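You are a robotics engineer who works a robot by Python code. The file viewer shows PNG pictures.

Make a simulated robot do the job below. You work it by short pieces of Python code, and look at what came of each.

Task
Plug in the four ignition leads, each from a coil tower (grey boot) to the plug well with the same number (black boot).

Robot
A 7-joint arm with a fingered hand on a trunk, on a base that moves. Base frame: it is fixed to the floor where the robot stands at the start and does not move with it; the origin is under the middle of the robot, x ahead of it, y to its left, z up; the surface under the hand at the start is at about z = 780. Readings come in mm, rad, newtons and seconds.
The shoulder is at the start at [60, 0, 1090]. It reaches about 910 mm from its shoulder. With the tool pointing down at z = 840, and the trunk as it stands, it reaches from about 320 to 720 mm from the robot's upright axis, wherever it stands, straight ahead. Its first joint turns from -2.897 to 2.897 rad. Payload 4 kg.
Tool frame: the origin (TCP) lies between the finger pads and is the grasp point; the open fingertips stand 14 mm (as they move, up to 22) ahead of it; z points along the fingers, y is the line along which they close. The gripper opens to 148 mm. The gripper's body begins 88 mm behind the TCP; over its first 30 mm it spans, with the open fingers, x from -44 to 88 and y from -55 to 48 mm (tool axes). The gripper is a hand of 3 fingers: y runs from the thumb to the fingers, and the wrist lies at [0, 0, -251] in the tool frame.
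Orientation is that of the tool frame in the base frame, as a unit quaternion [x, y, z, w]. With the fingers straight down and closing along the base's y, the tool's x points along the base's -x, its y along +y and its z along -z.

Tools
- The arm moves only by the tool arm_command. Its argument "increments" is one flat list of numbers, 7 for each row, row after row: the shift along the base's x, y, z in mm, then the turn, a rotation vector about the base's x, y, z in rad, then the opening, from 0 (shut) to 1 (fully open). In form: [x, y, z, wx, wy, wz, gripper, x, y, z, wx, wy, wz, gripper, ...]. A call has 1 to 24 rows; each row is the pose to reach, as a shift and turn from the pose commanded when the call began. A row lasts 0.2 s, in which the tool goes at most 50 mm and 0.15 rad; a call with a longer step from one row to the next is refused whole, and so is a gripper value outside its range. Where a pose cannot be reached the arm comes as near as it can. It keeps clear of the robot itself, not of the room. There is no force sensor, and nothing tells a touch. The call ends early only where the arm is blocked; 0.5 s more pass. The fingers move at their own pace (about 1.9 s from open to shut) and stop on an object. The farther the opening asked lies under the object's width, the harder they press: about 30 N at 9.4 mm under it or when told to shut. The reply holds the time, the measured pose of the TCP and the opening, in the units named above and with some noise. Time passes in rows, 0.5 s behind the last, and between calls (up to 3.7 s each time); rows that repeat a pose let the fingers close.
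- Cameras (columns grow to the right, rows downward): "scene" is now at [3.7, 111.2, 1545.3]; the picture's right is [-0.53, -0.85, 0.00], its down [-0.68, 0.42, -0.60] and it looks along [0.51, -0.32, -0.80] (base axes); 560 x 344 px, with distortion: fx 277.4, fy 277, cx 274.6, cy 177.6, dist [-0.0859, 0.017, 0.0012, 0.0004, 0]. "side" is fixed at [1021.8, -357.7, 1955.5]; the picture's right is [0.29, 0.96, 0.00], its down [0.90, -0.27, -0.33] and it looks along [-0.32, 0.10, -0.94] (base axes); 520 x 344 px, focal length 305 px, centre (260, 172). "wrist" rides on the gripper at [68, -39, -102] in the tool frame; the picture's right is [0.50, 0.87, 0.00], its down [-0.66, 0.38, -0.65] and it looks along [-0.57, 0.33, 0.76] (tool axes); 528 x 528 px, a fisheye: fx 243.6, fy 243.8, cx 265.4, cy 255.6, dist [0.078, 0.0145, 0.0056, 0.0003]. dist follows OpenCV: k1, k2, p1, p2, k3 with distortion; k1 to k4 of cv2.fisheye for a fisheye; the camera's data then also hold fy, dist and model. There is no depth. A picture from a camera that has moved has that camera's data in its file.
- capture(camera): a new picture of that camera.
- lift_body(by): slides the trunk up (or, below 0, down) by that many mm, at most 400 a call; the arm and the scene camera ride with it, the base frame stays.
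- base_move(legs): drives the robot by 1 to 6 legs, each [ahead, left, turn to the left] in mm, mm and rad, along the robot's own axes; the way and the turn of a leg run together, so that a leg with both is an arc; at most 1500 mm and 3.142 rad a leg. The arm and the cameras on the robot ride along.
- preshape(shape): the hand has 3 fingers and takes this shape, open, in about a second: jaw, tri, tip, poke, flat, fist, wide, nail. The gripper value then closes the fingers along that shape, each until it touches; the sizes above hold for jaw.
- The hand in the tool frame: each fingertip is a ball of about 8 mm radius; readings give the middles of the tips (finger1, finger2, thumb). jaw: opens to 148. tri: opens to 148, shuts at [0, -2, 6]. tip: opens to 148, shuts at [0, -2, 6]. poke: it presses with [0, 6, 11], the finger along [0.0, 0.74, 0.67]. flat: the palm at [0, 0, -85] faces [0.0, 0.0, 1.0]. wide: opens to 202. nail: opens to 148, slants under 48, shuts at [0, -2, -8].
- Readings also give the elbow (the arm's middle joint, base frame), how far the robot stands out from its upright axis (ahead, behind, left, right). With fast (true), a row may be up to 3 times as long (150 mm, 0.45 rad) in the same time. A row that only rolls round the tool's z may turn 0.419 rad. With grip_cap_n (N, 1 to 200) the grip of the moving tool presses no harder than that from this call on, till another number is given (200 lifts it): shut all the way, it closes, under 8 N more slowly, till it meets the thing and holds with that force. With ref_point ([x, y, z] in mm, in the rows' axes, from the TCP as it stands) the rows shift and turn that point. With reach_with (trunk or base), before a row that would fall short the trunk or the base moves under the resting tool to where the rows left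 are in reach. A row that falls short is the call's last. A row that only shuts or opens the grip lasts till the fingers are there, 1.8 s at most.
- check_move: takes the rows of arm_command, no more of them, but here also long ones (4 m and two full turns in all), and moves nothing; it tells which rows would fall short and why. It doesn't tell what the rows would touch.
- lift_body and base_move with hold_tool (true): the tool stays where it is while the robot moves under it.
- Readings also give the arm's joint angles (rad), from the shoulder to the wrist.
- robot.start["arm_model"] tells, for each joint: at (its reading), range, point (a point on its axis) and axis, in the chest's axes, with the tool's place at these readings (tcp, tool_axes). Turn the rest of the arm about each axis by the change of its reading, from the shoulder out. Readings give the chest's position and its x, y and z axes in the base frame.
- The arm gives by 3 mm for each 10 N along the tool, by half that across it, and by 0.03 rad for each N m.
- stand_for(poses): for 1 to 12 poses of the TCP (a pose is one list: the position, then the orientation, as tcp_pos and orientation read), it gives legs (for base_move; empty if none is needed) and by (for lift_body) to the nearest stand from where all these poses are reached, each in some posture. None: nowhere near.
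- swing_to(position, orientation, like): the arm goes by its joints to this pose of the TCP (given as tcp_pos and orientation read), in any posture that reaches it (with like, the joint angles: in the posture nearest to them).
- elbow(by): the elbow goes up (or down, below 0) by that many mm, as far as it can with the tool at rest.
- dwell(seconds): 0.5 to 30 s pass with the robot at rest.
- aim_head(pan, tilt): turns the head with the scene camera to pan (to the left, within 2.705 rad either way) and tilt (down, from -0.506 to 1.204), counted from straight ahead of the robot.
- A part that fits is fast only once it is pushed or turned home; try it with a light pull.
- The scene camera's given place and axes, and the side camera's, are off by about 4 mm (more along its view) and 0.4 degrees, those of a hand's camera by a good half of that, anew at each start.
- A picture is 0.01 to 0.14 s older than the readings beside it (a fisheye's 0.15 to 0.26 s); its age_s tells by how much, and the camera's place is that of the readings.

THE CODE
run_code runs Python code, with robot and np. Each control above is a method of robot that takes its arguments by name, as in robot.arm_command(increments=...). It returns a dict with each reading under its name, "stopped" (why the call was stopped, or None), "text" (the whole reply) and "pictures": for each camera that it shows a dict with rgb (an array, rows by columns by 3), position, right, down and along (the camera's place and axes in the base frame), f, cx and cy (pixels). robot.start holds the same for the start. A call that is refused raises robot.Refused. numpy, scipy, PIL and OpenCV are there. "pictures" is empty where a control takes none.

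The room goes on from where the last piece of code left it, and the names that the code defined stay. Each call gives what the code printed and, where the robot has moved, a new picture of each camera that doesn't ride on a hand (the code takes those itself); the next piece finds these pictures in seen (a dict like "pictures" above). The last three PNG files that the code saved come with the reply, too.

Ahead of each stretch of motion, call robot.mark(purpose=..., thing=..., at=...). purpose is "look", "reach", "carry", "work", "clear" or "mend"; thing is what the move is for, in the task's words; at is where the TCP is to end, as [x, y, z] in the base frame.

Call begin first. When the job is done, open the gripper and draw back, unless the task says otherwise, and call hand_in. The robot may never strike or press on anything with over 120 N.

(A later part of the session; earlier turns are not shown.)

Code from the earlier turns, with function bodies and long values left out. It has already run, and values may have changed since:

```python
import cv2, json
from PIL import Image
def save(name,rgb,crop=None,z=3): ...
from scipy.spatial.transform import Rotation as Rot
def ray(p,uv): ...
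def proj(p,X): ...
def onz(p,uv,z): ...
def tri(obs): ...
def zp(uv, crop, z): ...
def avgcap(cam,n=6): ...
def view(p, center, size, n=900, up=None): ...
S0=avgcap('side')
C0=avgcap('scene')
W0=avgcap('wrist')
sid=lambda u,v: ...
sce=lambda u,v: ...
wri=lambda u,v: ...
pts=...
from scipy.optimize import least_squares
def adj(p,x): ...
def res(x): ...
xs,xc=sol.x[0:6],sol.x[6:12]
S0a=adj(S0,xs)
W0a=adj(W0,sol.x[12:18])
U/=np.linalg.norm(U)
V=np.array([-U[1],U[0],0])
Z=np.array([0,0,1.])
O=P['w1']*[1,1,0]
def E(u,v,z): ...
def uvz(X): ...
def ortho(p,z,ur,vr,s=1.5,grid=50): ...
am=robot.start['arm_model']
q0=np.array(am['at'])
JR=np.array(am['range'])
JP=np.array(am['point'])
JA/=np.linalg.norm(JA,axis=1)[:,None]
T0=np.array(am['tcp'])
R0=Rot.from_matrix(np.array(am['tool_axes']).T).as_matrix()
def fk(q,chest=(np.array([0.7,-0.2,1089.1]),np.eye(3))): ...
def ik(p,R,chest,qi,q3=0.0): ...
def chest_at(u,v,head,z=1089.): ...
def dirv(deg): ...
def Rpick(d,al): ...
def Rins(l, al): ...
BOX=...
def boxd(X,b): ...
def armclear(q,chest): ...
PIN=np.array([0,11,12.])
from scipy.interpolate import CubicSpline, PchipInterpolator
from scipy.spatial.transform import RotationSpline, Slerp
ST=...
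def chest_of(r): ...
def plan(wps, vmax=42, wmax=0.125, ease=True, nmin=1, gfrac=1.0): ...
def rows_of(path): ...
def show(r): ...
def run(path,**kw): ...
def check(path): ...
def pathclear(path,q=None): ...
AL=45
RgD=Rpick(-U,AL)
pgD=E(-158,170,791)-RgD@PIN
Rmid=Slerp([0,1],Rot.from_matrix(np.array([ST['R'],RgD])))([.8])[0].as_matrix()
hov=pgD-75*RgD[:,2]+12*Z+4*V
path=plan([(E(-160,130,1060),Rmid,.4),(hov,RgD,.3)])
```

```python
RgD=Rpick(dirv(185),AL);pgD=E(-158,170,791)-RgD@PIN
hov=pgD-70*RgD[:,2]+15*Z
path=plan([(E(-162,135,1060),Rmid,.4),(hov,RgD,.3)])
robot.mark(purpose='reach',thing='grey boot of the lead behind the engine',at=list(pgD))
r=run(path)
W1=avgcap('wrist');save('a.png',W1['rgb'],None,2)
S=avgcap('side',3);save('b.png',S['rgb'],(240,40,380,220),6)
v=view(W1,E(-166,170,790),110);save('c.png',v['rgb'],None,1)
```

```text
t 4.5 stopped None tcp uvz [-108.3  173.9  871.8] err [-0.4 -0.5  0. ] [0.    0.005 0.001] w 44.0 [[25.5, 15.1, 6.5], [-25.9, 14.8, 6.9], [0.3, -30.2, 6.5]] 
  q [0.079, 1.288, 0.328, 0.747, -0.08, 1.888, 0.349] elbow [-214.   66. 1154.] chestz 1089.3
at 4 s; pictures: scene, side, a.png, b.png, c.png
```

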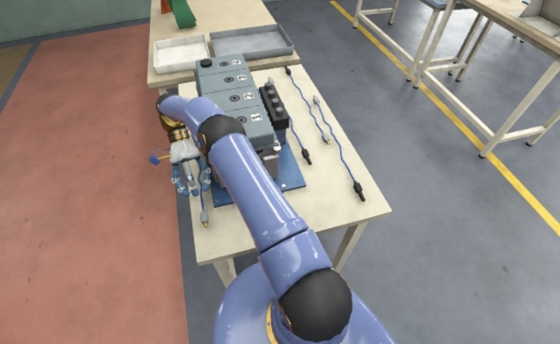

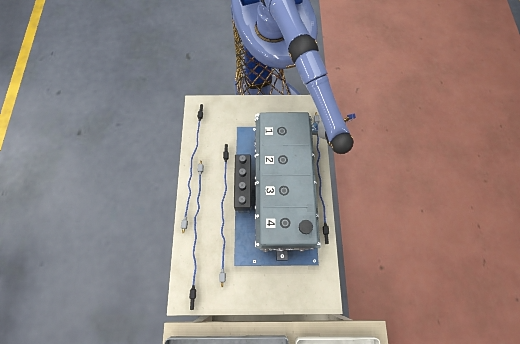

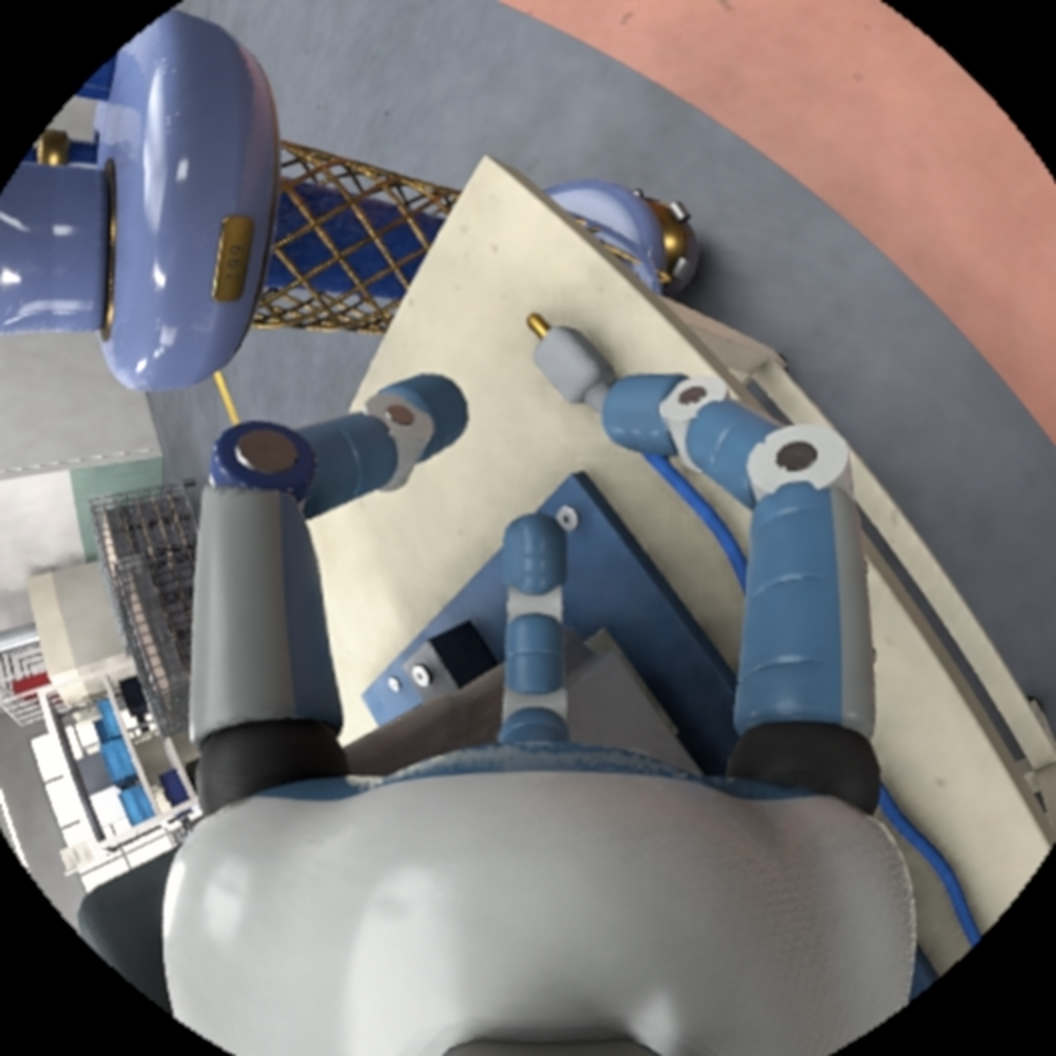

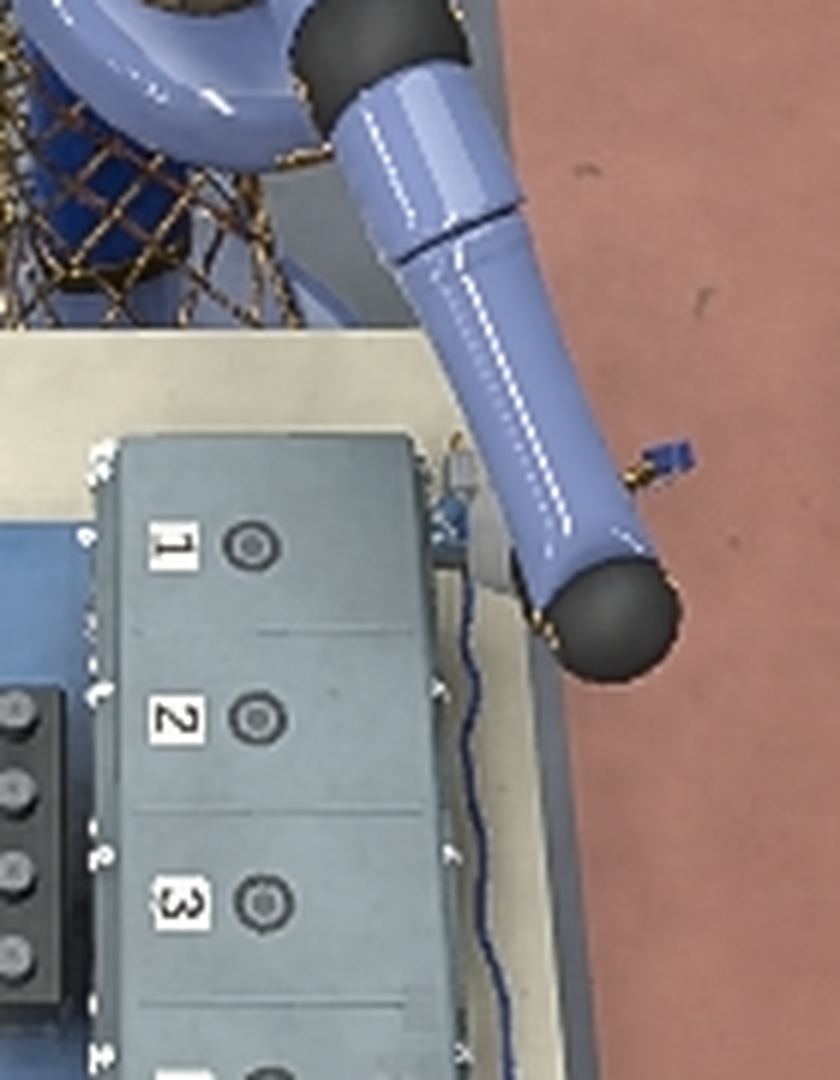

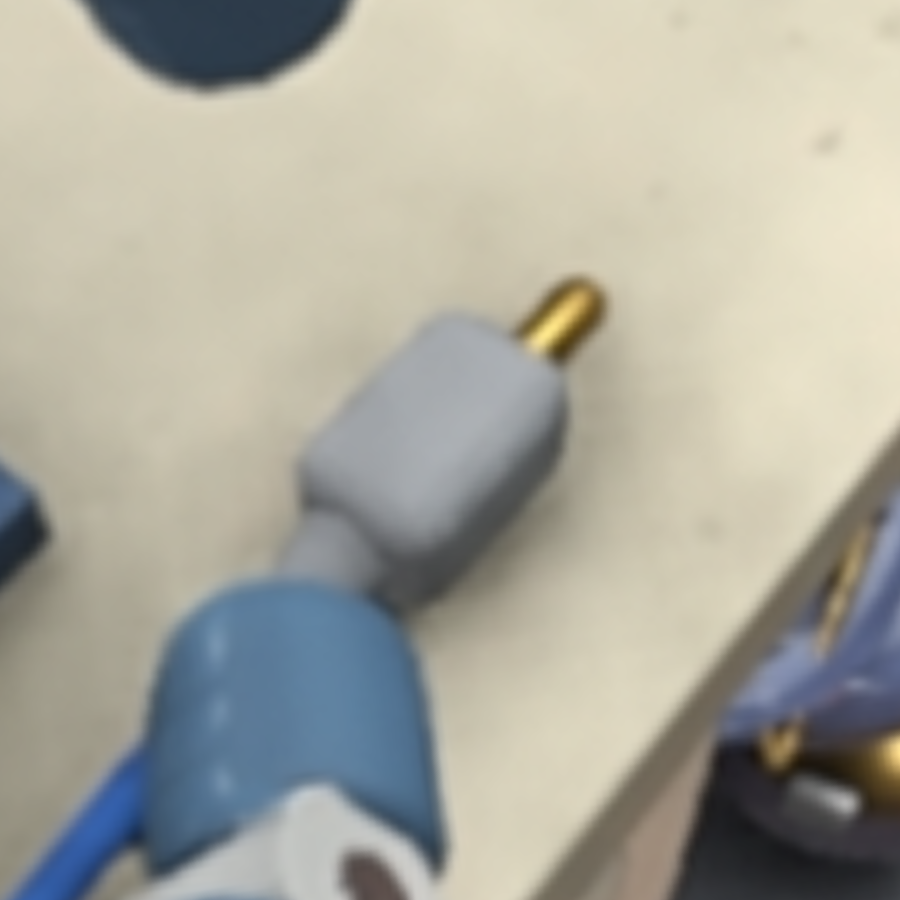

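```python
def toolcam(p,r):
    Rm=Rot.from_quat(r['orientation']).as_matrix();t=np.array(r['tcp_pos'])
    q=dict(p);q['position']=Rm.T@(p['position']-t)
    for k in('right','down','along'):q[k]=Rm.T@p[k]
    return q
c=robot.capture(camera='wrist');print(c.keys())
T1=toolcam(W1,ST['r']);T0c=toolcam(W0,robot.start)
for T in(T0c,T1):print([T[k].round(3) for k in('position','right','down','along')])
def onplane(p,uv,n,d0):
    o,d=ray(p,uv);n=np.array(n,float);return o+d*(d0-o@n)/(d@n)
Tn=dict(T1);Tn['position']=np.array([68,-39,-102.])
for T in(T1,Tn):
  for nm,uv,x in[('knuckle',(268,450),9),('dist',(398,413),8),('base',(272,770),10),('knuckle open',(207,447),9),('dist open',(231,344),8)]:
    print(nm,onplane(T,zp(uv,(0,0),2),[1,0,0],x).round(1))
  n=np.array([.5,-.866,0])
  for nm,uv,x in[('f1 knuckle',(797,456),9),('f1 dist',(692,394),8),('knuckle open',(870,450),9),('dist open',(839,346),8)]:
    X=onplane(T,zp(uv,(0,0),2),n,x);print(nm,round(X@[.866,.5,0],1),X[2].round(1))
def circ(im,p,X,r,z,crop,col):
    o=np.array(p['position']);a=np.array(X)-o;a/=np.linalg.norm(a);e1=np.cross(a,[.3,.5,.8]);e1/=np.linalg.norm(e1);e2=np.cross(a,e1)
    t=np.linspace(0,2*np.pi,60)[:,None];uv=proj(p,X+r*(np.cos(t)*e1+np.sin(t)*e2));poly(im,uv,z,crop,col)
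def poly(im,uv,z,crop,col):
    uv=((uv-np.array(crop[:2])+.5)*z-.5)
    cv2.polylines(im,[np.round(uv*16).astype(np.int32)],False,col,1,cv2.LINE_AA,4)
def zoom(rgb,crop,z): return np.array(Image.fromarray(rgb).crop(crop).resize((int((crop[2]-crop[0])*z),int((crop[3]-crop[1])*z)),Image.BICUBIC))
cr=(160,140,380,320);im=zoom(W1['rgb'],cr,5)
for f in ST['r']['fingertips']:
    circ(im,T1,np.array(f),8,5,cr,(255,0,0));circ(im,Tn,np.array(f),8,5,cr,(0,255,0))
Image.fromarray(im).save('a.png')
cr=(70,130,460,360);im=zoom(W0['rgb'],cr,3)
for f in robot.start['fingertips']:
    circ(im,T1,np.array(f),8,3,cr,(255,0,0));circ(im,Tn,np.array(f),8,3,cr,(0,255,0))
Image.fromarray(im).save('b.png')
```

```text
dict_keys(['stopped', 'text', 'taken', 'pictures'])
[array([  69.2,  -41.7, -100.7]), array([0.499, 0.866, 0.001]), array([-0.654,  0.378, -0.655]), array([-0.568,  0.326,  0.756])]
[array([  66.853,  -40.488, -100.757]), array([ 0.5  ,  0.866, -0.   ]), array([-0.654,  0.377, -0.656]), array([-0.568,  0.328,  0.755])]
knuckle [  9.  -57.8 -37.4]
dist [  8.  -39.9  -9.1]
base [ 10.  -39.4 -85.2]
knuckle open [  9.  -66.5 -42.4]
dist open [  8.  -78.7 -10.9]
f1 knuckle 55.2 -37.3
f1 dist 44.5 -4.1
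knuckle open 66.0 -42.8
dist open 77.7 -10.3
knuckle [  9.  -56.7 -37.4]
dist [  8.  -38.4  -8.6]
base [ 10.  -37.9 -86.2]
knuckle open [  9.  -65.5 -42.5]
dist open [  8.  -77.9 -10.4]
f1 knuckle 56.8 -39.3
f1 dist 46.2 -6.5
knuckle open 67.4 -44.7
dist open 79.0 -12.7
at 4 s; pictures: a.png, b.png
```

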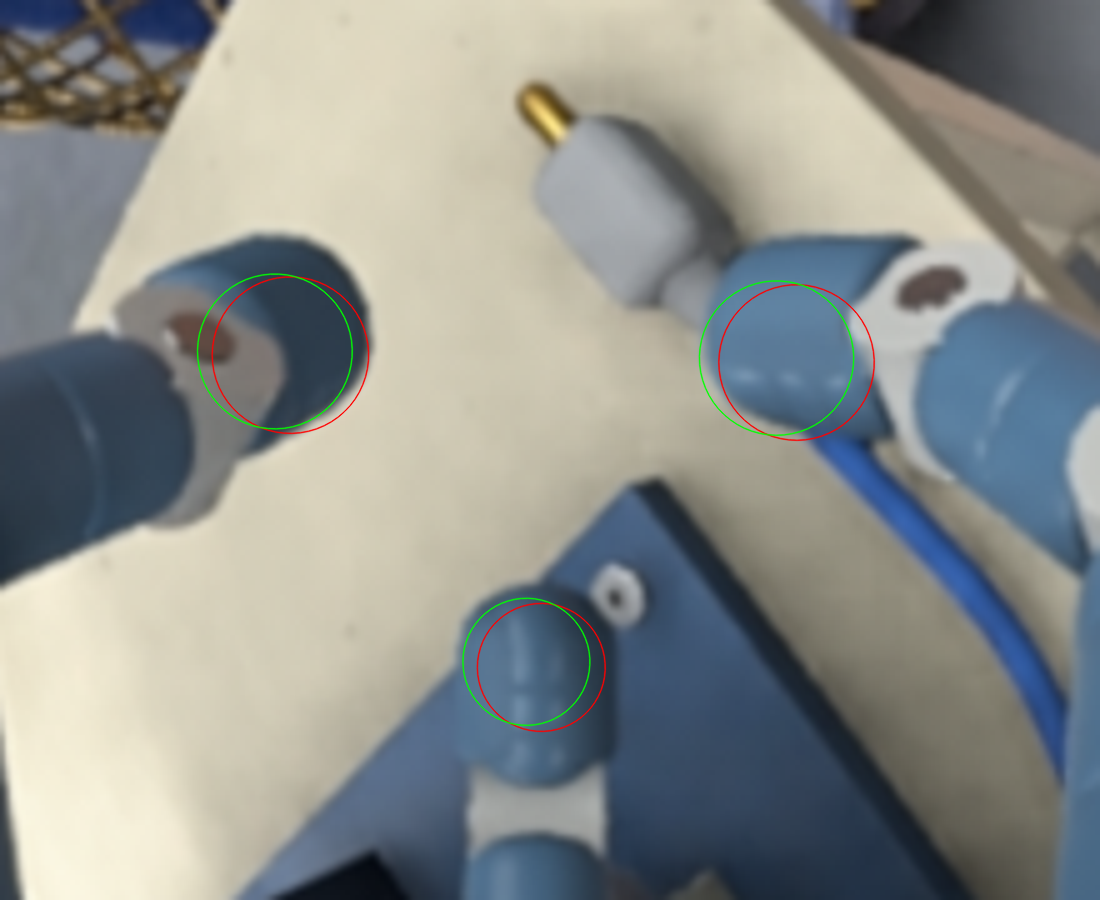

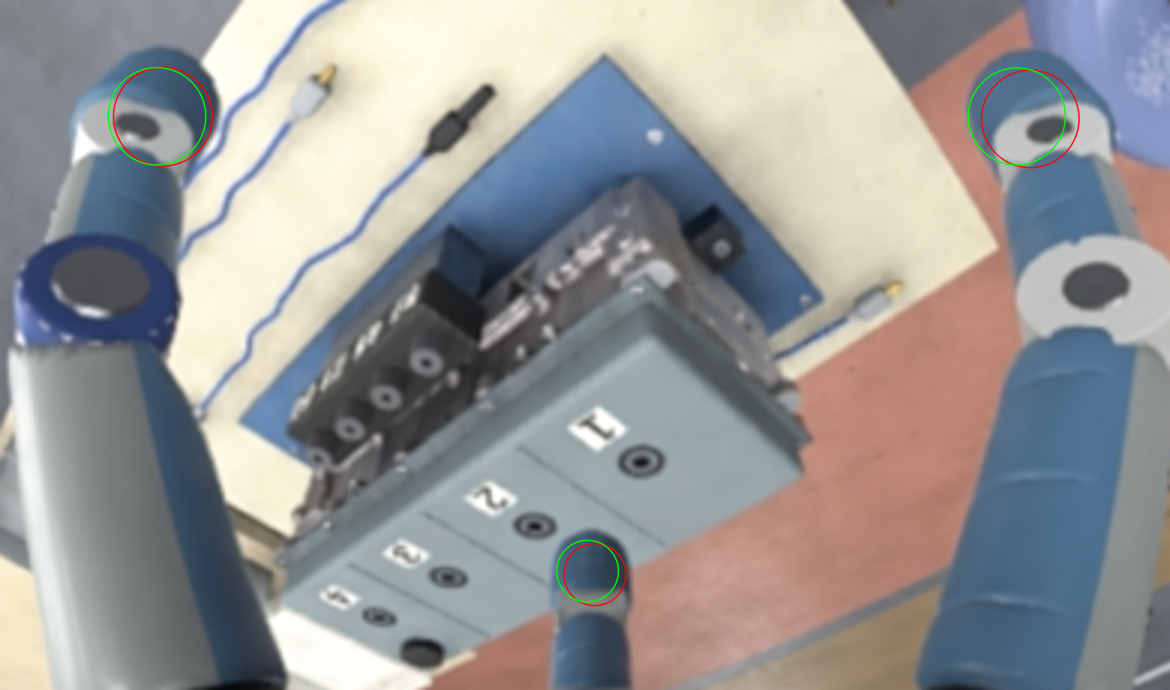

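```python
def tiles(items,name,z=10,h=15,cols=5):
    ims=[]
    for lab,p,uv in items:
        x0,y0=int(round(uv[0]))-h,int(round(uv[1]))-h
        im=zoom(p['rgb'],(x0,y0,x0+2*h+1,y0+2*h+1),z)
        c=((np.array(uv)-[x0,y0]+.5)*z-.5).round().astype(int)
        cv2.drawMarker(im,tuple(int(a) for a in c),(255,0,0),cv2.MARKER_CROSS,14,1)
        cv2.putText(im,lab,(3,14),0,.5,(255,0,255),1);ims.append(im)
    while len(ims)%cols: ims.append(np.zeros_like(ims[0]))
    Image.fromarray(np.vstack([np.hstack(ims[i:i+cols]) for i in range(0,len(ims),cols)])).save(name)
z2=lambda u,v:zp((u,v),(0,0),2)
F={'tcorner':[(W0,z2(805,423)),(W1,z2(486,155))],'pbolt':[(W0,z2(677,460)),(W1,z2(568,518))],'pbolt2':[(W0,z2(577,350)),(W1,z2(394,684))],'brk':[(W0,z2(621,425)),(W1,z2(421,675))],'gtip':[(W0,z2(738,452)),(W1,z2(534,320))]}
it=[]
for k,o in F.items():
    X,e=tri(o);print(k,uvz(X).round(1),e)
for j in(0,1):
    for k,o in F.items(): it.append((k,*o[j]))
tiles(it,'a.png',z=9)
Image.fromarray(ortho(W1,789,(-215,-125),(135,205),12,10)).save('b.png')
```

```text
tcorner [-297.   207.8  772.1] [0.9, 0.9]
pbolt [-116.8  118.   789. ] [0.0, 0.0]
pbolt2 [-117.1 -102.4  790.7] [0.2, 0.2]
brk [-101.    -2.7  825. ] [0.2, 0.2]
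gtip [-193.3  168.5  789. ] [1.3, 1.3]
at 4 s; pictures: a.png, b.png
```

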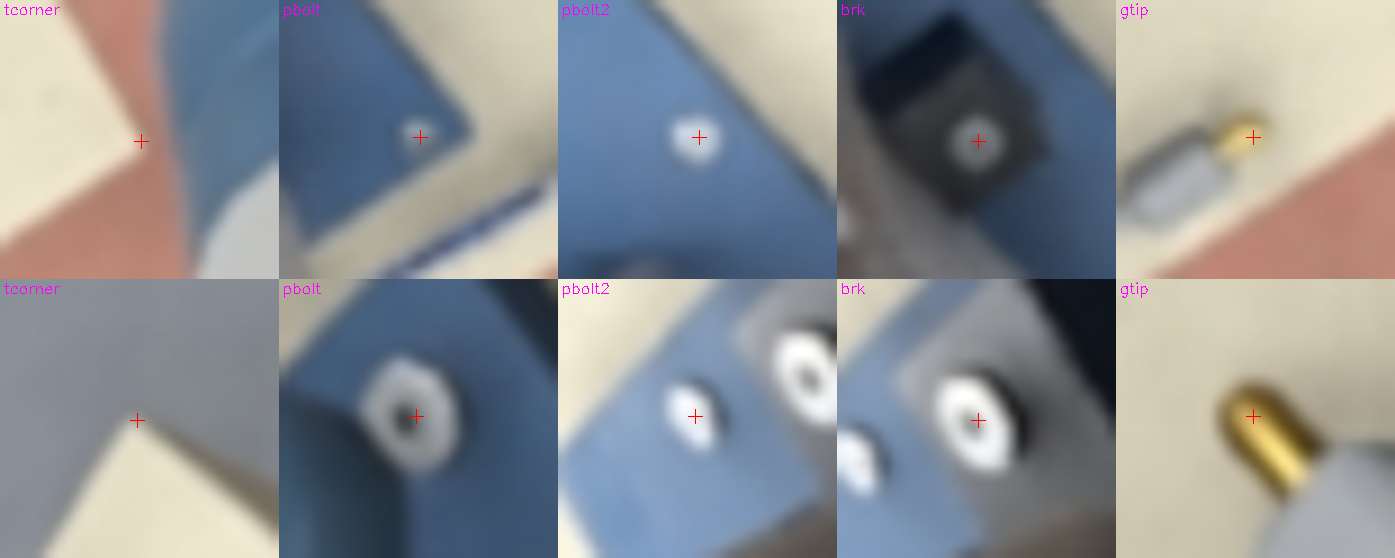

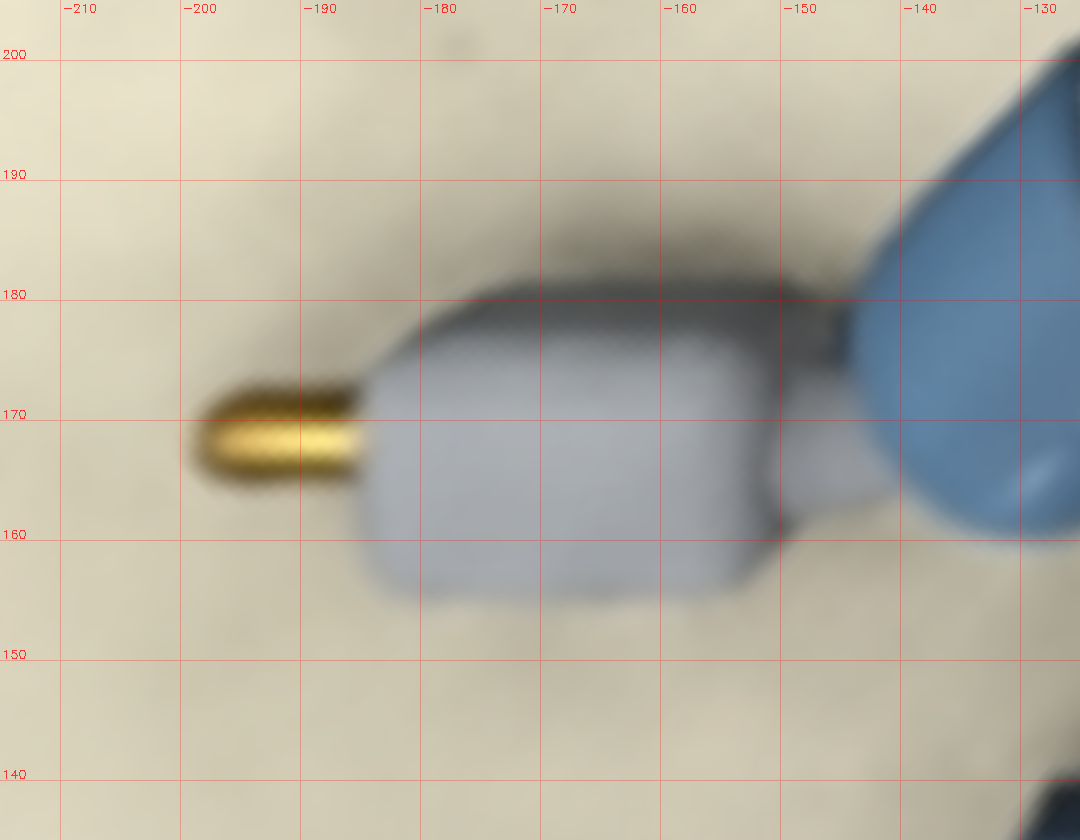

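```python
C1=avgcap('scene')
print({k:C1[k] for k in('position','along')},{k:C0[k] for k in('position','along')})
Hs={'c_nl':E(-287,208,779),'c_nr':E(-287,-408,779),'c_fr':E(605,-408,779),'pb1':E(-117,118,789),'pb2':E(-117,-102,789),'brk':E(-101,-2.7,825),'p_nl':E(-131,135,785),'p_nr':E(-131,-174,785)}
it=[]
for nm,p in(('S',S0a),('C',adj(C1,xc)),('W0',W0a),('W1',W1)):
    for k,X in Hs.items():
        uv=proj(p,X)
        if not(0<uv[0]<p['rgb'].shape[1] and 0<uv[1]<p['rgb'].shape[0]): uv=np.array([20.,20])
        it.append((f'{nm} {k} {uv[0]:.1f},{uv[1]:.1f}',p,uv))
tiles(it,'a.png',z=12,h=8,cols=8)
```

```text
{'position': array([   3.8,  111.3, 1545.5]), 'along': array([ 0.5121, -0.3199, -0.7971])} {'position': array([   3.7,  111.2, 1545.3]), 'along': array([ 0.5121, -0.3198, -0.7971])}
at 4 s; pictures: a.png
```

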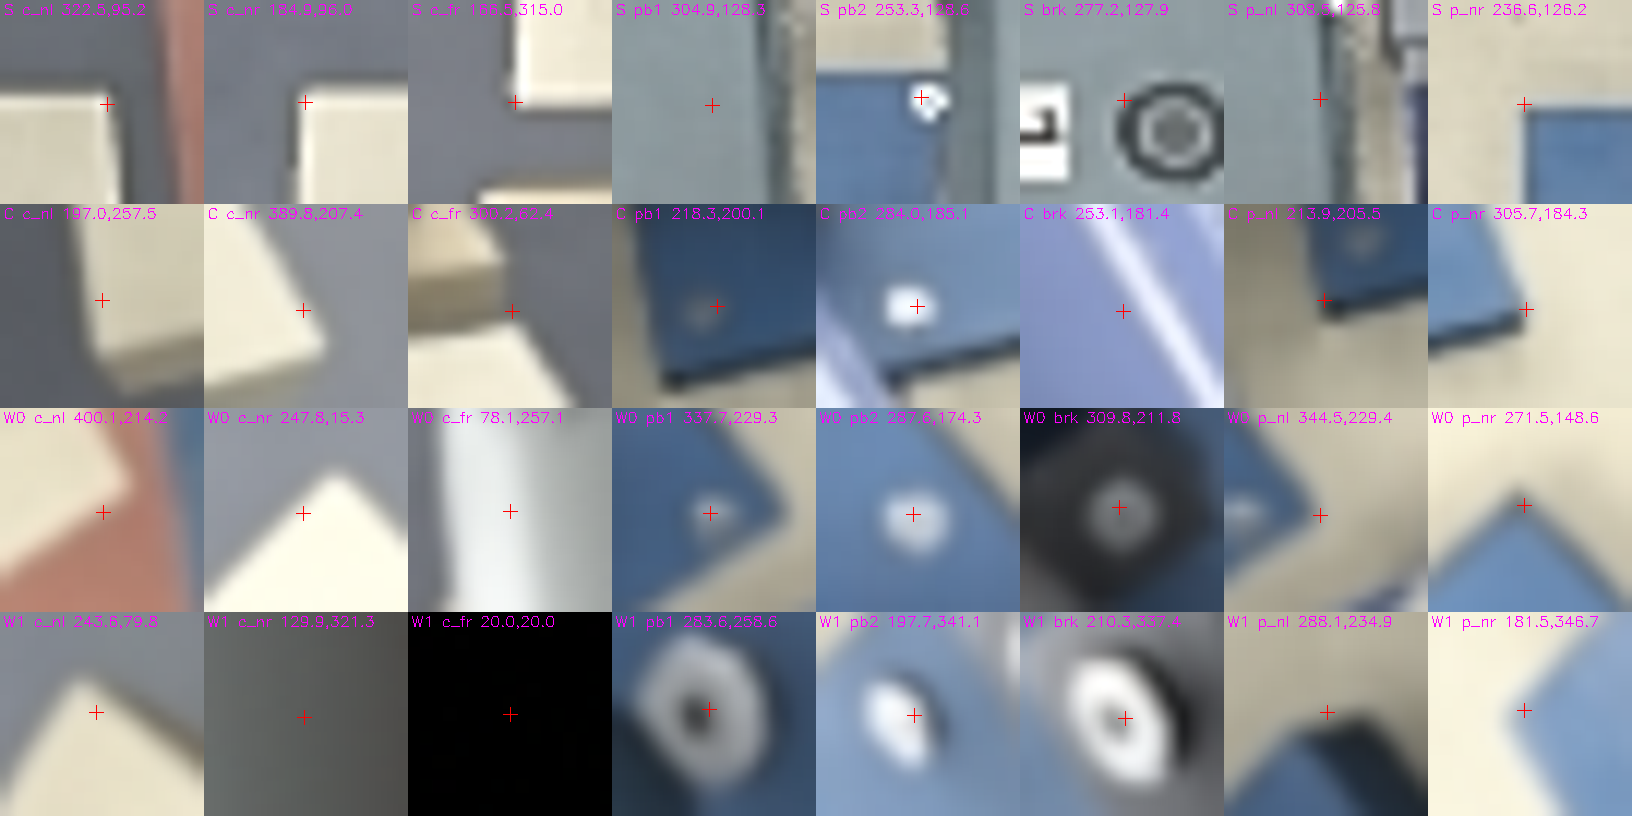

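```python
offs={'S':{'c_nl':(.25,-.8),'c_nr':(-.25,-.85),'c_fr':(-.1,.3),'pb2':(.6,.3),'p_nr':(0,.25)},
'C':{'c_nl':(-.5,4.8),'c_nr':(2.2,3.5),'c_fr':(.3,1),'pb1':(-1.2,.7),'pb2':(-.6,0),'p_nl':(-.3,.5),'p_nr':(0,.3)},
'W0':{'c_nl':(2.7,-2.1),'c_nr':(2.8,-3.75),'pb1':(.25,0),'pb2':(.25,.6),'brk':(.3,.6),'p_nl':(-.2,.2),'p_nr':(-.25,-.8)},
'W1':{'c_nl':(-1.3,-3.2),'pb1':(-1,.4),'pb2':(-1.3,.6),'brk':(-.7,.3),'p_nl':(-2.4,1.9),'p_nr':(-1.7,.8)}}
OBS=[] # (camtype, picture, name, uv, sigma)
for nm,p,raw,ty in(('S',S0a,S0,'S'),('C',adj(C1,xc),C1,'C'),('W0',W0a,W0,'W'),('W1',W1,W1,'W')):
    for k,o in offs[nm].items(): OBS.append((ty,raw,k,proj(p,Hs[k])+o,.4))
for k,o in pts.items():
    if k=='plate':continue
    for p,uv in o: OBS.append(('S' if p is S0 else 'C' if p is C0 else 'W',p,k,np.array(uv),.4 if k[0] in 'wt' else .8))
OBS+=[('W',W0,'gDtip',np.array(z2(738,452))+[-.7,-.2],.5),('W',W1,'gDtip',np.array(z2(534,320)),.4)]
def adjc(p,x): # correction in the camera's own axes
    M=np.c_[p['right'],p['down'],p['along']];q=dict(p);q['position']=np.array(p['position'])+M@x[:3]
    M=M@Rot.from_rotvec(x[3:6]).as_matrix();q['right'],q['down'],q['along']=M.T;return q
CAL={}
def BA(obs,verbose=True,extra=None):
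    ns=sorted(set(o[2] for o in obs));ns=[n for n in ns if sum(o[2]==n for o in obs)>1];obs=[o for o in obs if o[2] in ns]
    ix={n:i for i,n in enumerate(ns)};ci={'S':0,'C':6,'W':12}
    X0=np.concatenate([tri([(o[1],o[3]) for o in obs if o[2]==n])[0] for n in ns])
    sg=np.array([3,3,5,.005,.005,.005]*2+[1.5,1.5,2.5,.003,.003,.003])
    def f(x):
        Xs=x[18:].reshape(-1,3);r=[]
        for ty,p,n,uv,s in obs: r+=list((proj(adjc(p,x[ci[ty]:ci[ty]+6]),Xs[ix[n]])-uv)/s)
        for grp in(['c_nl','c_nr','c_fr'],['w1','w2','w3','w4'],['t1','t2','t3','t4'],['pb1','pb2'],['p_nl','p_nr']):
            g=[Xs[ix[n]][2] for n in grp if n in ix]
            if len(g)>1:r+=list((np.array(g)-np.mean(g))/.3)
        r+=[(x[12]+.7)/.4,(x[16]+.0047)/.002] # symmetry of the hand in the picture
        return np.r_[r,x[:18]/sg]
    s=least_squares(f,np.r_[np.zeros(18),X0],x_scale='jac',loss='soft_l1')
    cov=np.linalg.inv(s.jac.T@s.jac);sd=np.sqrt(np.diag(cov))
    for t,i in ci.items():CAL[t]=s.x[i:i+6]
    out={n:s.x[18+3*i:21+3*i] for n,i in ix.items()}
    if verbose:
        print('cost',s.cost,len(obs))
        for t,i in ci.items():print(t,s.x[i:i+3].round(1),s.x[i+3:i+6].round(4),sd[i:i+3].round(1))
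        for n,i in ix.items():print(n,uvz(out[n]).round(1),sd[18+3*i:21+3*i].round(1))
    return out
LM=BA(OBS)
```

```text
cost 14.782743205627305 66
S [ 1.4 -0.5  0.7] [0.0009 0.0029 0.0032] [2.6 2.6 3.5]
C [ 3.1 -0.6 11.4] [-0.0012  0.0044  0.0023] [3.3 2.3 2.4]
W [-0.6  1.6 -0.3] [-0.0014  0.0005 -0.001 ] [0.4 1.6 1.3]
bB [   1.2 -218.8  792.8] [2.3 1.8 4.2]
bB_tip [ -48.6 -218.9  790.5] [2.2 1.7 4.1]
brk [-99.3  -2.4 827.8] [1.2 1.1 1.6]
c_fr [ 604.  -410.1  776.7] [2.7 2.5 1.7]
c_nl [-294.1  207.8  776.7] [1.7 1.3 1.7]
c_nr [-293.9 -410.6  776.7] [1.7 1.3 1.7]
gA [  57.6 -320.   793.8] [2.5 2.  4.3]
gA_tip [  25.1 -321.3  789.3] [2.4 2.  4.2]
gD [-164.1  165.7  794.2] [2.2 2.2 3.8]
gDtip [-192.4  168.2  791.2] [1.7 1.1 2. ]
p_nl [-129.2  132.3  788.7] [1.2 1.  1.7]
p_nr [-129.6 -176.2  788.8] [1.4 1.2 1.7]
pb1 [-115.5  117.6  792.7] [1.2 1.  1.7]
pb2 [-115.1 -101.8  792.8] [1.3 1.  1.7]
t1 [  78.9 -141.4  949. ] [1.5 1.1 2. ]
t2 [ 128.4 -140.9  949.1] [1.5 1.1 2. ]
t3 [ 178.1 -141.   949.1] [1.6 1.1 2. ]
t4 [ 227.7 -140.7  949.1] [1.8 1.3 2. ]
w1 [ 3.0000e-01 -2.1000e+00  1.0013e+03] [1.3 1.  1.9]
w2 [ 107.1   -2.5 1001.2] [1.4 1.1 1.9]
w3 [ 215.    -2.3 1001.3] [1.6 1.2 1.9]
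w4 [ 319.9   -2.2 1001.2] [1.8 1.4 1.9]
at 4 s; pictures: none, as the robot has not moved
```

```python
from scipy.spatial import ConvexHull
from scipy.ndimage import map_coordinates, gaussian_filter
def fib(n):
    i=np.arange(n)+.5;ph=np.arccos(1-2*i/n);th=np.pi*(1+5**.5)*i
    return np.c_[np.cos(th)*np.sin(ph),np.sin(th)*np.sin(ph),np.cos(ph)]
SP=fib(160);CI=np.c_[np.zeros(40),np.cos(np.linspace(0,2*np.pi,40,endpoint=False)),np.sin(np.linspace(0,2*np.pi,40,endpoint=False))]
DIM={'g':dict(L=32.,W=20.,H=20.,rr=4.,pl=18.,pr=3.7,tr=3.6),'b':dict(L=32.,W=20.,H=20.,rr=4.,pl=36.,pr=6.3,tr=1.5)}
def parts(d): # boot frame: x toward the tip, origin mid body
    c=np.array([[a*(d['L']/2-d['rr']),b*(d['W']/2-d['rr']),e*(d['H']/2-d['rr'])] for a in(-1,1) for b in(-1,1) for e in(-1,1)])
    box=(c[:,None]+d['rr']*SP[None]).reshape(-1,3)
    tr=min(d['tr'],d['pr']-.01);ring=[CI*(d['pr']-tr+tr*np.cos(a))+[d['L']/2+d['pl']-tr+tr*np.sin(a),0,0] for a in np.linspace(0,np.pi/2,6)]
    pin=np.vstack([CI*d['pr']+[d['L']/2,0,0]]+ring)
    neck=np.vstack([CI*6.3+[-d['L']/2,0,0],CI*4.5+[-d['L']/2-12,0,0]])
    return [box,pin,neck]
def hulls(q,c,R,d):
    out=[]
    for pp in parts(d):
        uv=proj(q,c+pp@R.T);h=ConvexHull(uv);out.append((uv[h.vertices],h.equations))
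    return out
sd_=lambda eq,e:(e@eq[:,:2].T+eq[:,2]).max(1)
def edgepts(q,hs,img,rng,use,mask=None):
    out=[]
    for k in use:
        v,eq=hs[k];vv=np.vstack([v,v[:1]]);s=np.r_[0,np.cumsum(np.linalg.norm(np.diff(vv,axis=0),axis=1))]
        t=np.arange(0,s[-1],7.);e=np.c_[np.interp(t,s,vv[:,0]),np.interp(t,s,vv[:,1])]
        ok=np.ones(len(e),bool)
        for j in range(len(hs)):
            if j!=k: ok&=sd_(hs[j][1],e)>7
        e=e[ok]
        if not len(e):continue
        n=eq[(e@eq[:,:2].T+eq[:,2]).argmax(1),:2];o=np.arange(-rng,rng+1.)
        g=e[:,None]+n[:,None]*o[None,:,None]
        prof=np.stack([map_coordinates(img[...,c],[g[...,1],g[...,0]],order=1,mode='nearest') for c in range(3)],-1)
        gr=np.linalg.norm(np.gradient(prof,axis=1),axis=2)
        for i in range(len(e)):
            j=(gr[i]*(1-.3*(o/rng)**2)).argmax()
            if 0<j<len(o)-1 and gr[i,j]>1.0:
                pt=g[i,j]
                if mask is not None and mask[int(np.clip(pt[1],0,mask.shape[0]-1)),int(np.clip(pt[0],0,mask.shape[1]-1))]:continue
                out.append((k,pt))
    return out
def bluemask(rgb,grow=21):
    f=rgb.astype(float);m=((f[...,2]-f[...,0])>28).astype(np.uint8);return cv2.dilate(m,np.ones((grow,grow),np.uint8))>0
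def fitboot(p,model,x0,sig,size=120,use=(0,1),rngs=(25,14,8,6),name='a.png',up=None,extra=None):
    # model(x)->(c,R,dims)
    x0=np.array(x0,float);x=x0.copy();c,R,d=model(x)
    q=view(p,c+R[:,0]*d['pl']/3,size,900,up);img=gaussian_filter(q['rgb'].astype(float),(2,2,0));mk=bluemask(q['rgb'])
    for rng in rngs:
        ep=edgepts(q,hulls(q,*model(x)),img,rng,use,mk);ks=np.array([e[0] for e in ep]);es=np.array([e[1] for e in ep])
        def f(x):
            hs=hulls(q,*model(x));r=np.zeros(len(es))
            for k in use:
                if (ks==k).any(): r[ks==k]=sd_(hs[k][1],es[ks==k])
            r=r/2.5;r=np.sign(r)*np.sqrt(np.log1p(r*r))*.6
            return np.r_[r,(x-x0)/sig,extra(x) if extra else []]
        s=least_squares(f,x,x_scale=sig,diff_step=None,max_nfev=25);x=s.x
    im=q['rgb'].copy()
    for v,_ in hulls(q,*model(x)):cv2.polylines(im,[np.round(v).astype(np.int32)],True,(255,0,0),1,cv2.LINE_AA)
    for e in es:cv2.circle(im,tuple(int(a) for a in e.round()),2,(0,255,0),-1)
    Image.fromarray(im).save(name)
    return x,np.sqrt(np.diag(np.linalg.inv(s.jac.T@s.jac)))
def Rboot(yaw,pitch=0,roll=0):
    d=dirv(yaw);return np.c_[d,np.cross(Z,d),Z]@Rot.from_euler('YX',[pitch,roll],degrees=True).as_matrix()
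W1a=adjc(W1,CAL['W'])
def m(x):
    d=dict(DIM['g']);d.update(L=x[3],W=x[4],H=x[5],rr=x[6],pl=x[7],pr=x[8],tr=x[8]);return E(x[0],x[1],790),Rboot(x[2]),d
x,sd=fitboot(W1a,m,[-165,168.7,180,32,20,20,4,18,3.7],np.array([5,5,5,3,3,3,2,3,1.]),size=90)
print(x.round(2),sd.round(2))
```

```text
[-163.26  167.71  180.31   32.84   21.55   21.99    5.49   17.16    3.73] [0.11 0.05 0.2  0.55 0.3  0.6  0.58 0.33 0.1 ]
at 4 s; pictures: a.png
```

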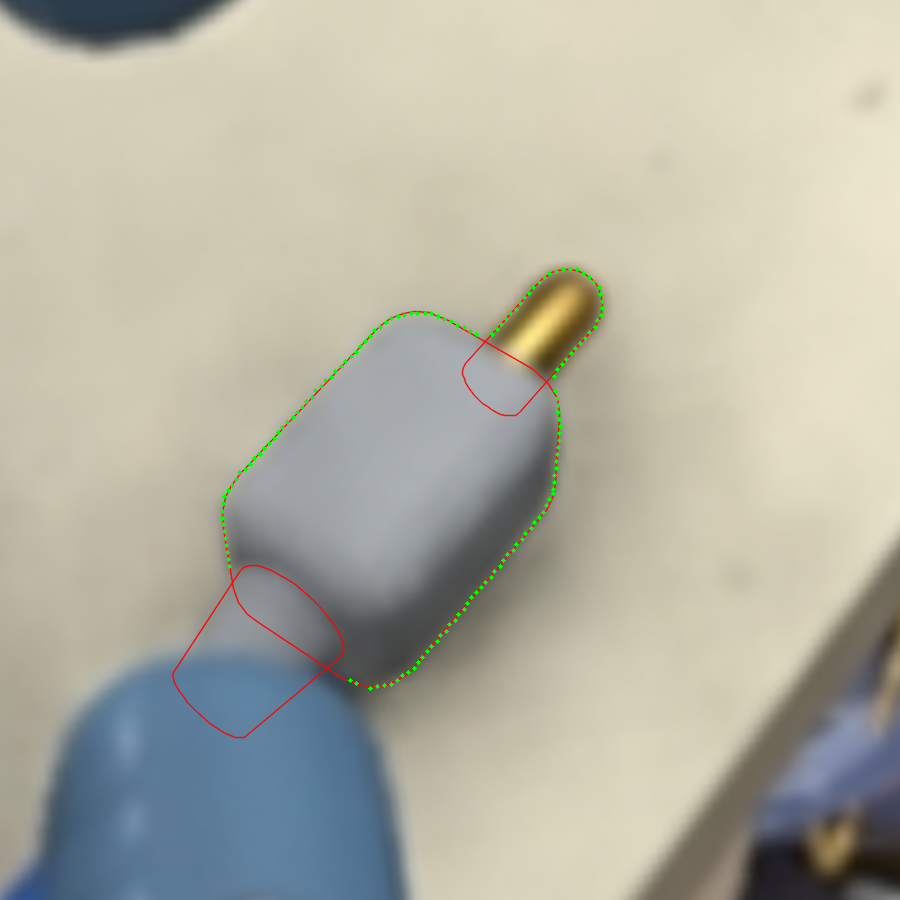

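```python
DIM['g'].update(L=33,W=21.8,H=21.8,rr=5.4,pl=17.2,pr=3.7,tr=3.7)
PIN=np.array([0,11,6.5])
def grasp_pose(c,yaw,al,back=7,up=3,tyaw=None):
    R=Rpick(dirv(yaw if tyaw is None else tyaw),al);return c-back*dirv(yaw)+up*Z-R@PIN,R
pg,Rg=grasp_pose(E(-163.3,167.7,790),180.3,43,tyaw=182.5)
pre=pg-20*Rg[:,2]+6*Z
robot.mark(purpose='reach',thing='grey boot of the lead behind the engine',at=list(pg))
path=plan([(pre,Rg,.3)],vmax=25);pathclear(path)
r=run(path)
W2=avgcap('wrist');W2a=adjc(W2,CAL['W']);save('b.png',W2['rgb'],None,2)
T=toolcam(W2,r);print(T['position'],T['along'])
def m(x): return E(x[0],x[1],x[2]),Rboot(x[3]),DIM['g']
x,sd=fitboot(W2a,m,[-163.3,167.7,790,180.3],np.array([5,5,5,5.]),size=100)
print(x.round(2),sd.round(2))
x1,_=fitboot(W1a,m,[-163.3,167.7,790,180.3],np.array([5,5,5,5.]),size=100,name='c.png');print(x1.round(2))
X,e=tri([(W1a,proj(W1a,E(*x1[:3])+28*dirv(x1[3]))),(W2a,proj(W2a,E(*x[:3])+28*dirv(x[3])))]);print(uvz(X),e)
```

```text
0 [-115.  173.  863.] [ 0.09  1.27  0.33  0.81 -0.07  1.84  0.35] 0.0 {'upper': 212, 'fore': 92, 'hand': 73, 'cam': 139}
2 [-139.  169.  831.] [ 0.12  1.26  0.33  0.98 -0.06  1.72  0.37] 0.0 {'upper': 215, 'fore': 67, 'hand': 67, 'cam': 134}
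3 [-144.  168.  825.] [ 0.12  1.26  0.33  1.   -0.05  1.69  0.37] 0.0 {'upper': 215, 'fore': 62, 'hand': 65, 'cam': 133}
t 5.7 stopped None tcp uvz [-145.2  169.5  825.3] err [-0.8  1.3  0.2] [ 0.    -0.     0.004] w 44.0 [[25.5, 15.1, 6.5], [-25.9, 14.8, 6.9], [0.3, -30.2, 6.5]] 
  q [0.136, 1.272, 0.361, 0.99, -0.082, 1.696, 0.387] elbow [-211.   47. 1161.] chestz 1093.2
[  66.18892513  -37.23586743 -103.15486594] [-0.56410659  0.32557554  0.75888047]
[-163.33  168.89  786.9   180.29] [0.35 0.32 0.55 0.29]
[-163.89  167.18  788.76  180.32]
[-213.18281862  153.27379576  755.83499601] [0.5, 0.5]
at 6 s; pictures: scene, side, b.png, a.png, c.png
```

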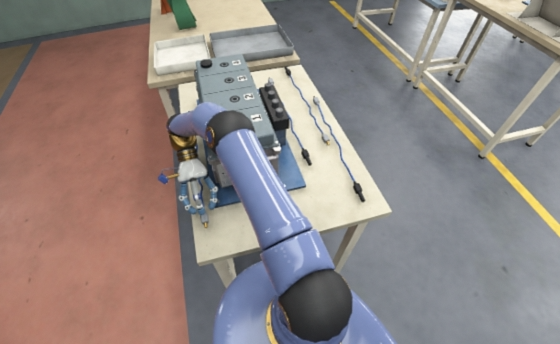

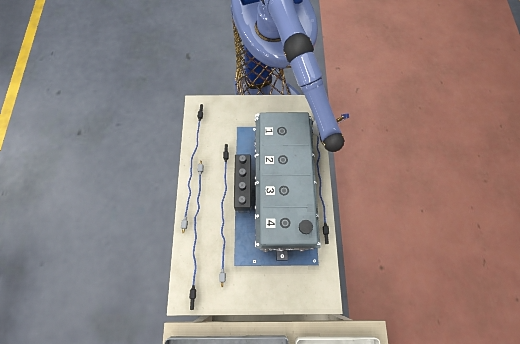

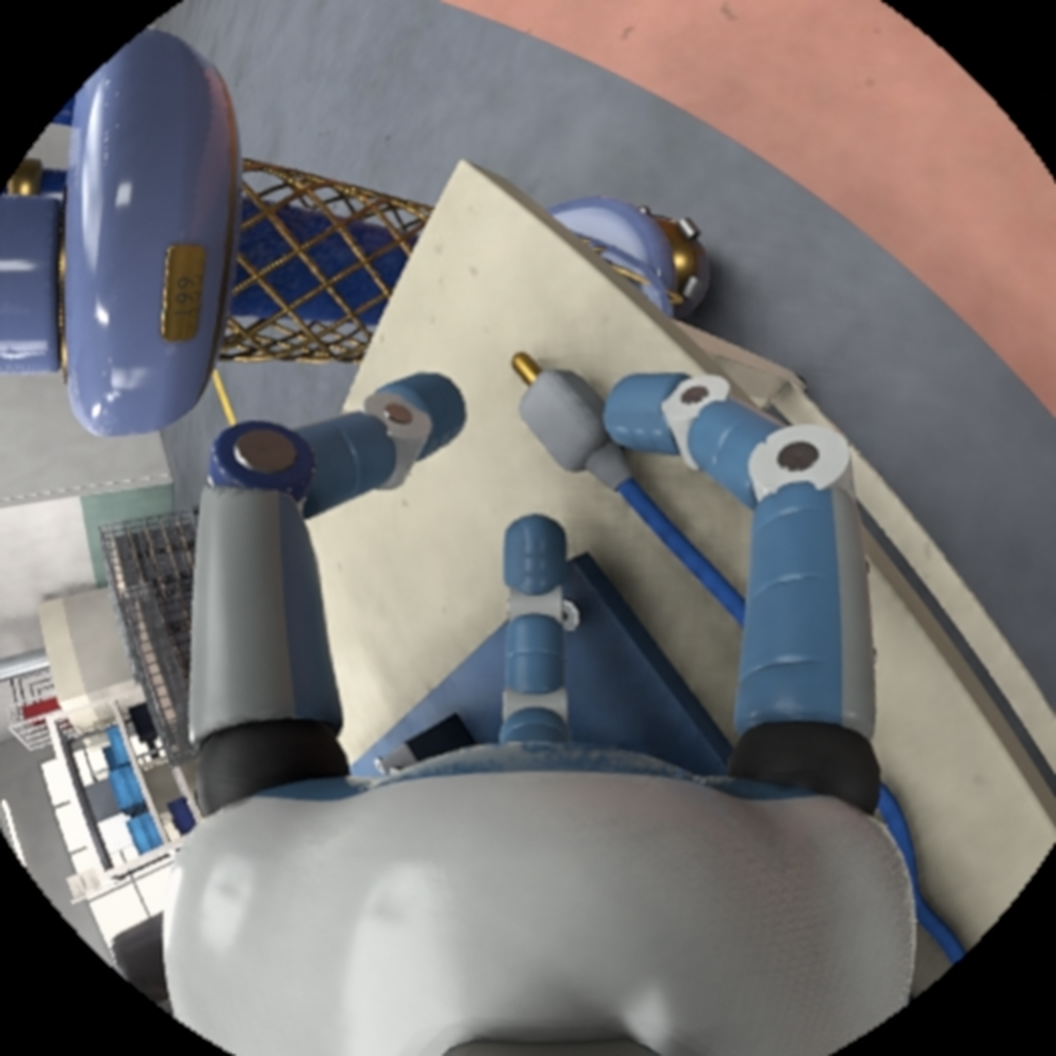

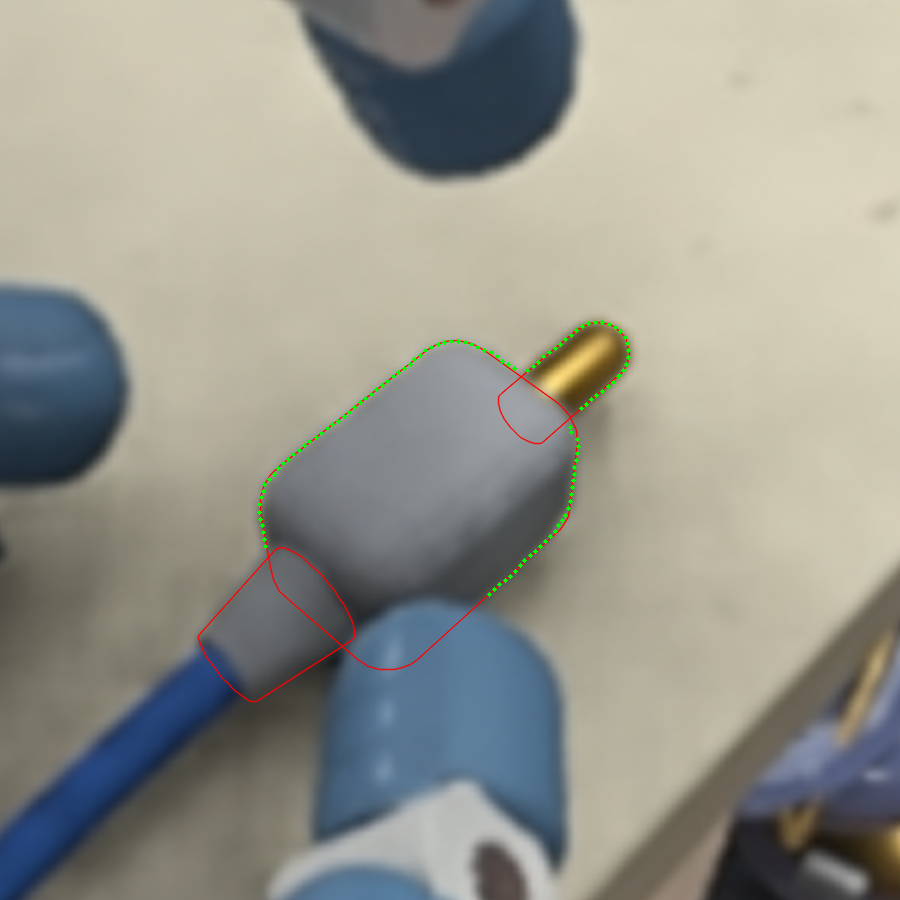

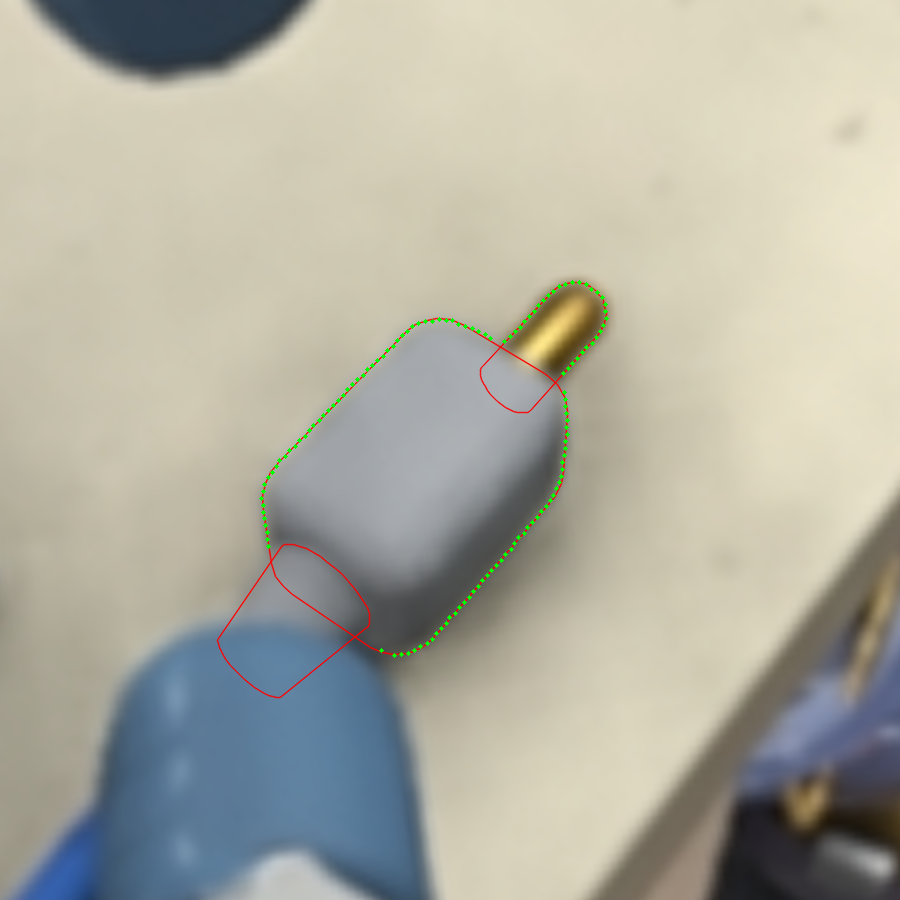

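```python
MP=np.array([67.55,-39,-102.]);_a=np.array([-0.567,0.3273,0.756]);_a/=np.linalg.norm(_a);_r=np.array([.5,.8660254,0]);_r-=_a*(_r@_a);_r/=np.linalg.norm(_r);MM=np.c_[_r,np.cross(_a,_r),_a]
def blend(p,pc,Rc,r,w=(.6,.25,.15)):
    Rr=Rot.from_quat(r['orientation']).as_matrix();Rk=np.c_[p['right'],p['down'],p['along']]@MM.T
    Rk=Rot.from_matrix(Rk).as_matrix();pk=p['position']-Rk@MP
    t=w[0]*pc+w[1]*np.array(r['tcp_pos'])+w[2]*pk
    R=Rot.from_matrix(np.array([Rc,Rr,Rk])).mean(weights=w).as_matrix()
    q=dict(p);q['position']=t+R@MP;q['right'],q['down'],q['along']=(R@MM).T;q['t']=t;q['R']=R;q['dk']=(pk-pc,Rot.from_matrix(Rk@Rc.T).as_rotvec());return q
W2b=blend(W2,ST['p'],ST['R'],ST['r'])
W0b=blend(W0,np.array([340.4,-320.6,1243]),Rot.from_quat([0,1,0,0]).as_matrix(),robot.start)
r1={'tcp_pos':E(-108.3,173.9,871.8),'orientation':(Rot.from_rotvec([0,.005,.001])*Rot.from_matrix(RgD)).as_quat()}
W1b=blend(W1,hov,RgD,r1)
for w in(W0b,W1b,W2b):print(w['dk'][0].round(1),w['dk'][1].round(4))
OBS=[(t,W0b if p is W0 else W1b if p is W1 else p,n,uv,s) for t,p,n,uv,s in OBS]
OBS+=[('W',W2b,'c_nl',np.array(z2(463,158)),.5),('W',W2b,'gDtip',proj(W2a,E(*x[:3])+30*dirv(x[3])),.3)]
OBS=[o for o in OBS if not(o[1] is W1b and o[2]=='gDtip')]+[('W',W1b,'gDtip',proj(W1a,E(*x1[:3])+30*dirv(x1[3])),.3)]
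LM=BA(OBS)
for w in(W1b,W2b):
    xx,sd=fitboot(adjc(w,CAL['W']),m,[-163.3,167.7,790,180.3],np.array([5,5,5,5.]),size=100,name='c.png');print(xx.round(2))
```

```text
[-1.6 -3.  -0.8] [-0.0009 -0.0006 -0.0007]
[-2.3 -0.8  0.2] [-0.0011  0.0041  0.0021]
[ 1.   0.1 -0.4] [0.0025 0.0006 0.0001]
cost 19.171062766788538 68
S [ 1.9 -0.6  0.1] [0.0006 0.0037 0.0035] [2.8 2.6 3.5]
C [ 2.2 -0.5 10.2] [-0.0017  0.0039  0.003 ] [2.9 2.3 2.4]
W [-0.6  0.9 -0.6] [ 0.0002 -0.0014 -0.0009] [0.4 1.3 1.3]
bB [   1.3 -217.5  792.3] [2.3 1.7 4.2]
bB_tip [ -48.5 -217.6  789.9] [2.2 1.7 4.1]
brk [-99.1  -1.  827.5] [1.1 1.1 1.5]
c_fr [ 604.5 -409.2  775.7] [2.7 2.5 1.6]
c_nl [-294.2  210.1  775.7] [1.6 1.1 1.5]
c_nr [-294.3 -409.6  775.7] [1.6 1.3 1.5]
gA [  57.8 -318.8  793.3] [2.4 2.  4.2]
gA_tip [  25.2 -320.2  788.7] [2.3 2.  4.2]
gD [-163.9  167.5  793.6] [2.2 2.1 3.8]
gDtip [-192.9  170.3  790.2] [1.5 1.1 1.8]
p_nl [-128.7  133.8  788.2] [1.1 0.9 1.6]
p_nr [-129.8 -174.8  788.3] [1.3 1.1 1.6]
pb1 [-114.9  119.1  792.3] [1.1 0.9 1.6]
pb2 [-115.1 -100.4  792.4] [1.2 1.  1.6]
t1 [  79.  -140.   948.9] [1.4 1.1 1.8]
t2 [ 128.6 -139.6  948.9] [1.5 1.1 1.8]
t3 [ 178.3 -139.7  948.9] [1.6 1.1 1.8]
t4 [ 227.8 -139.4  949. ] [1.8 1.3 1.8]
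w1 [ 4.0000e-01 -7.0000e-01  1.0012e+03] [1.2 1.  1.8]
w2 [ 107.3   -1.2 1001.1] [1.4 1.1 1.8]
w3 [ 2.1510e+02 -1.0000e+00  1.0012e+03] [1.6 1.2 1.8]
w4 [ 3.2010e+02 -9.0000e-01  1.0011e+03] [1.8 1.4 1.8]
[-163.04  169.08  788.88  180.12]
[-165.16  169.32  787.51  180.28]
at 6 s; pictures: c.png
```

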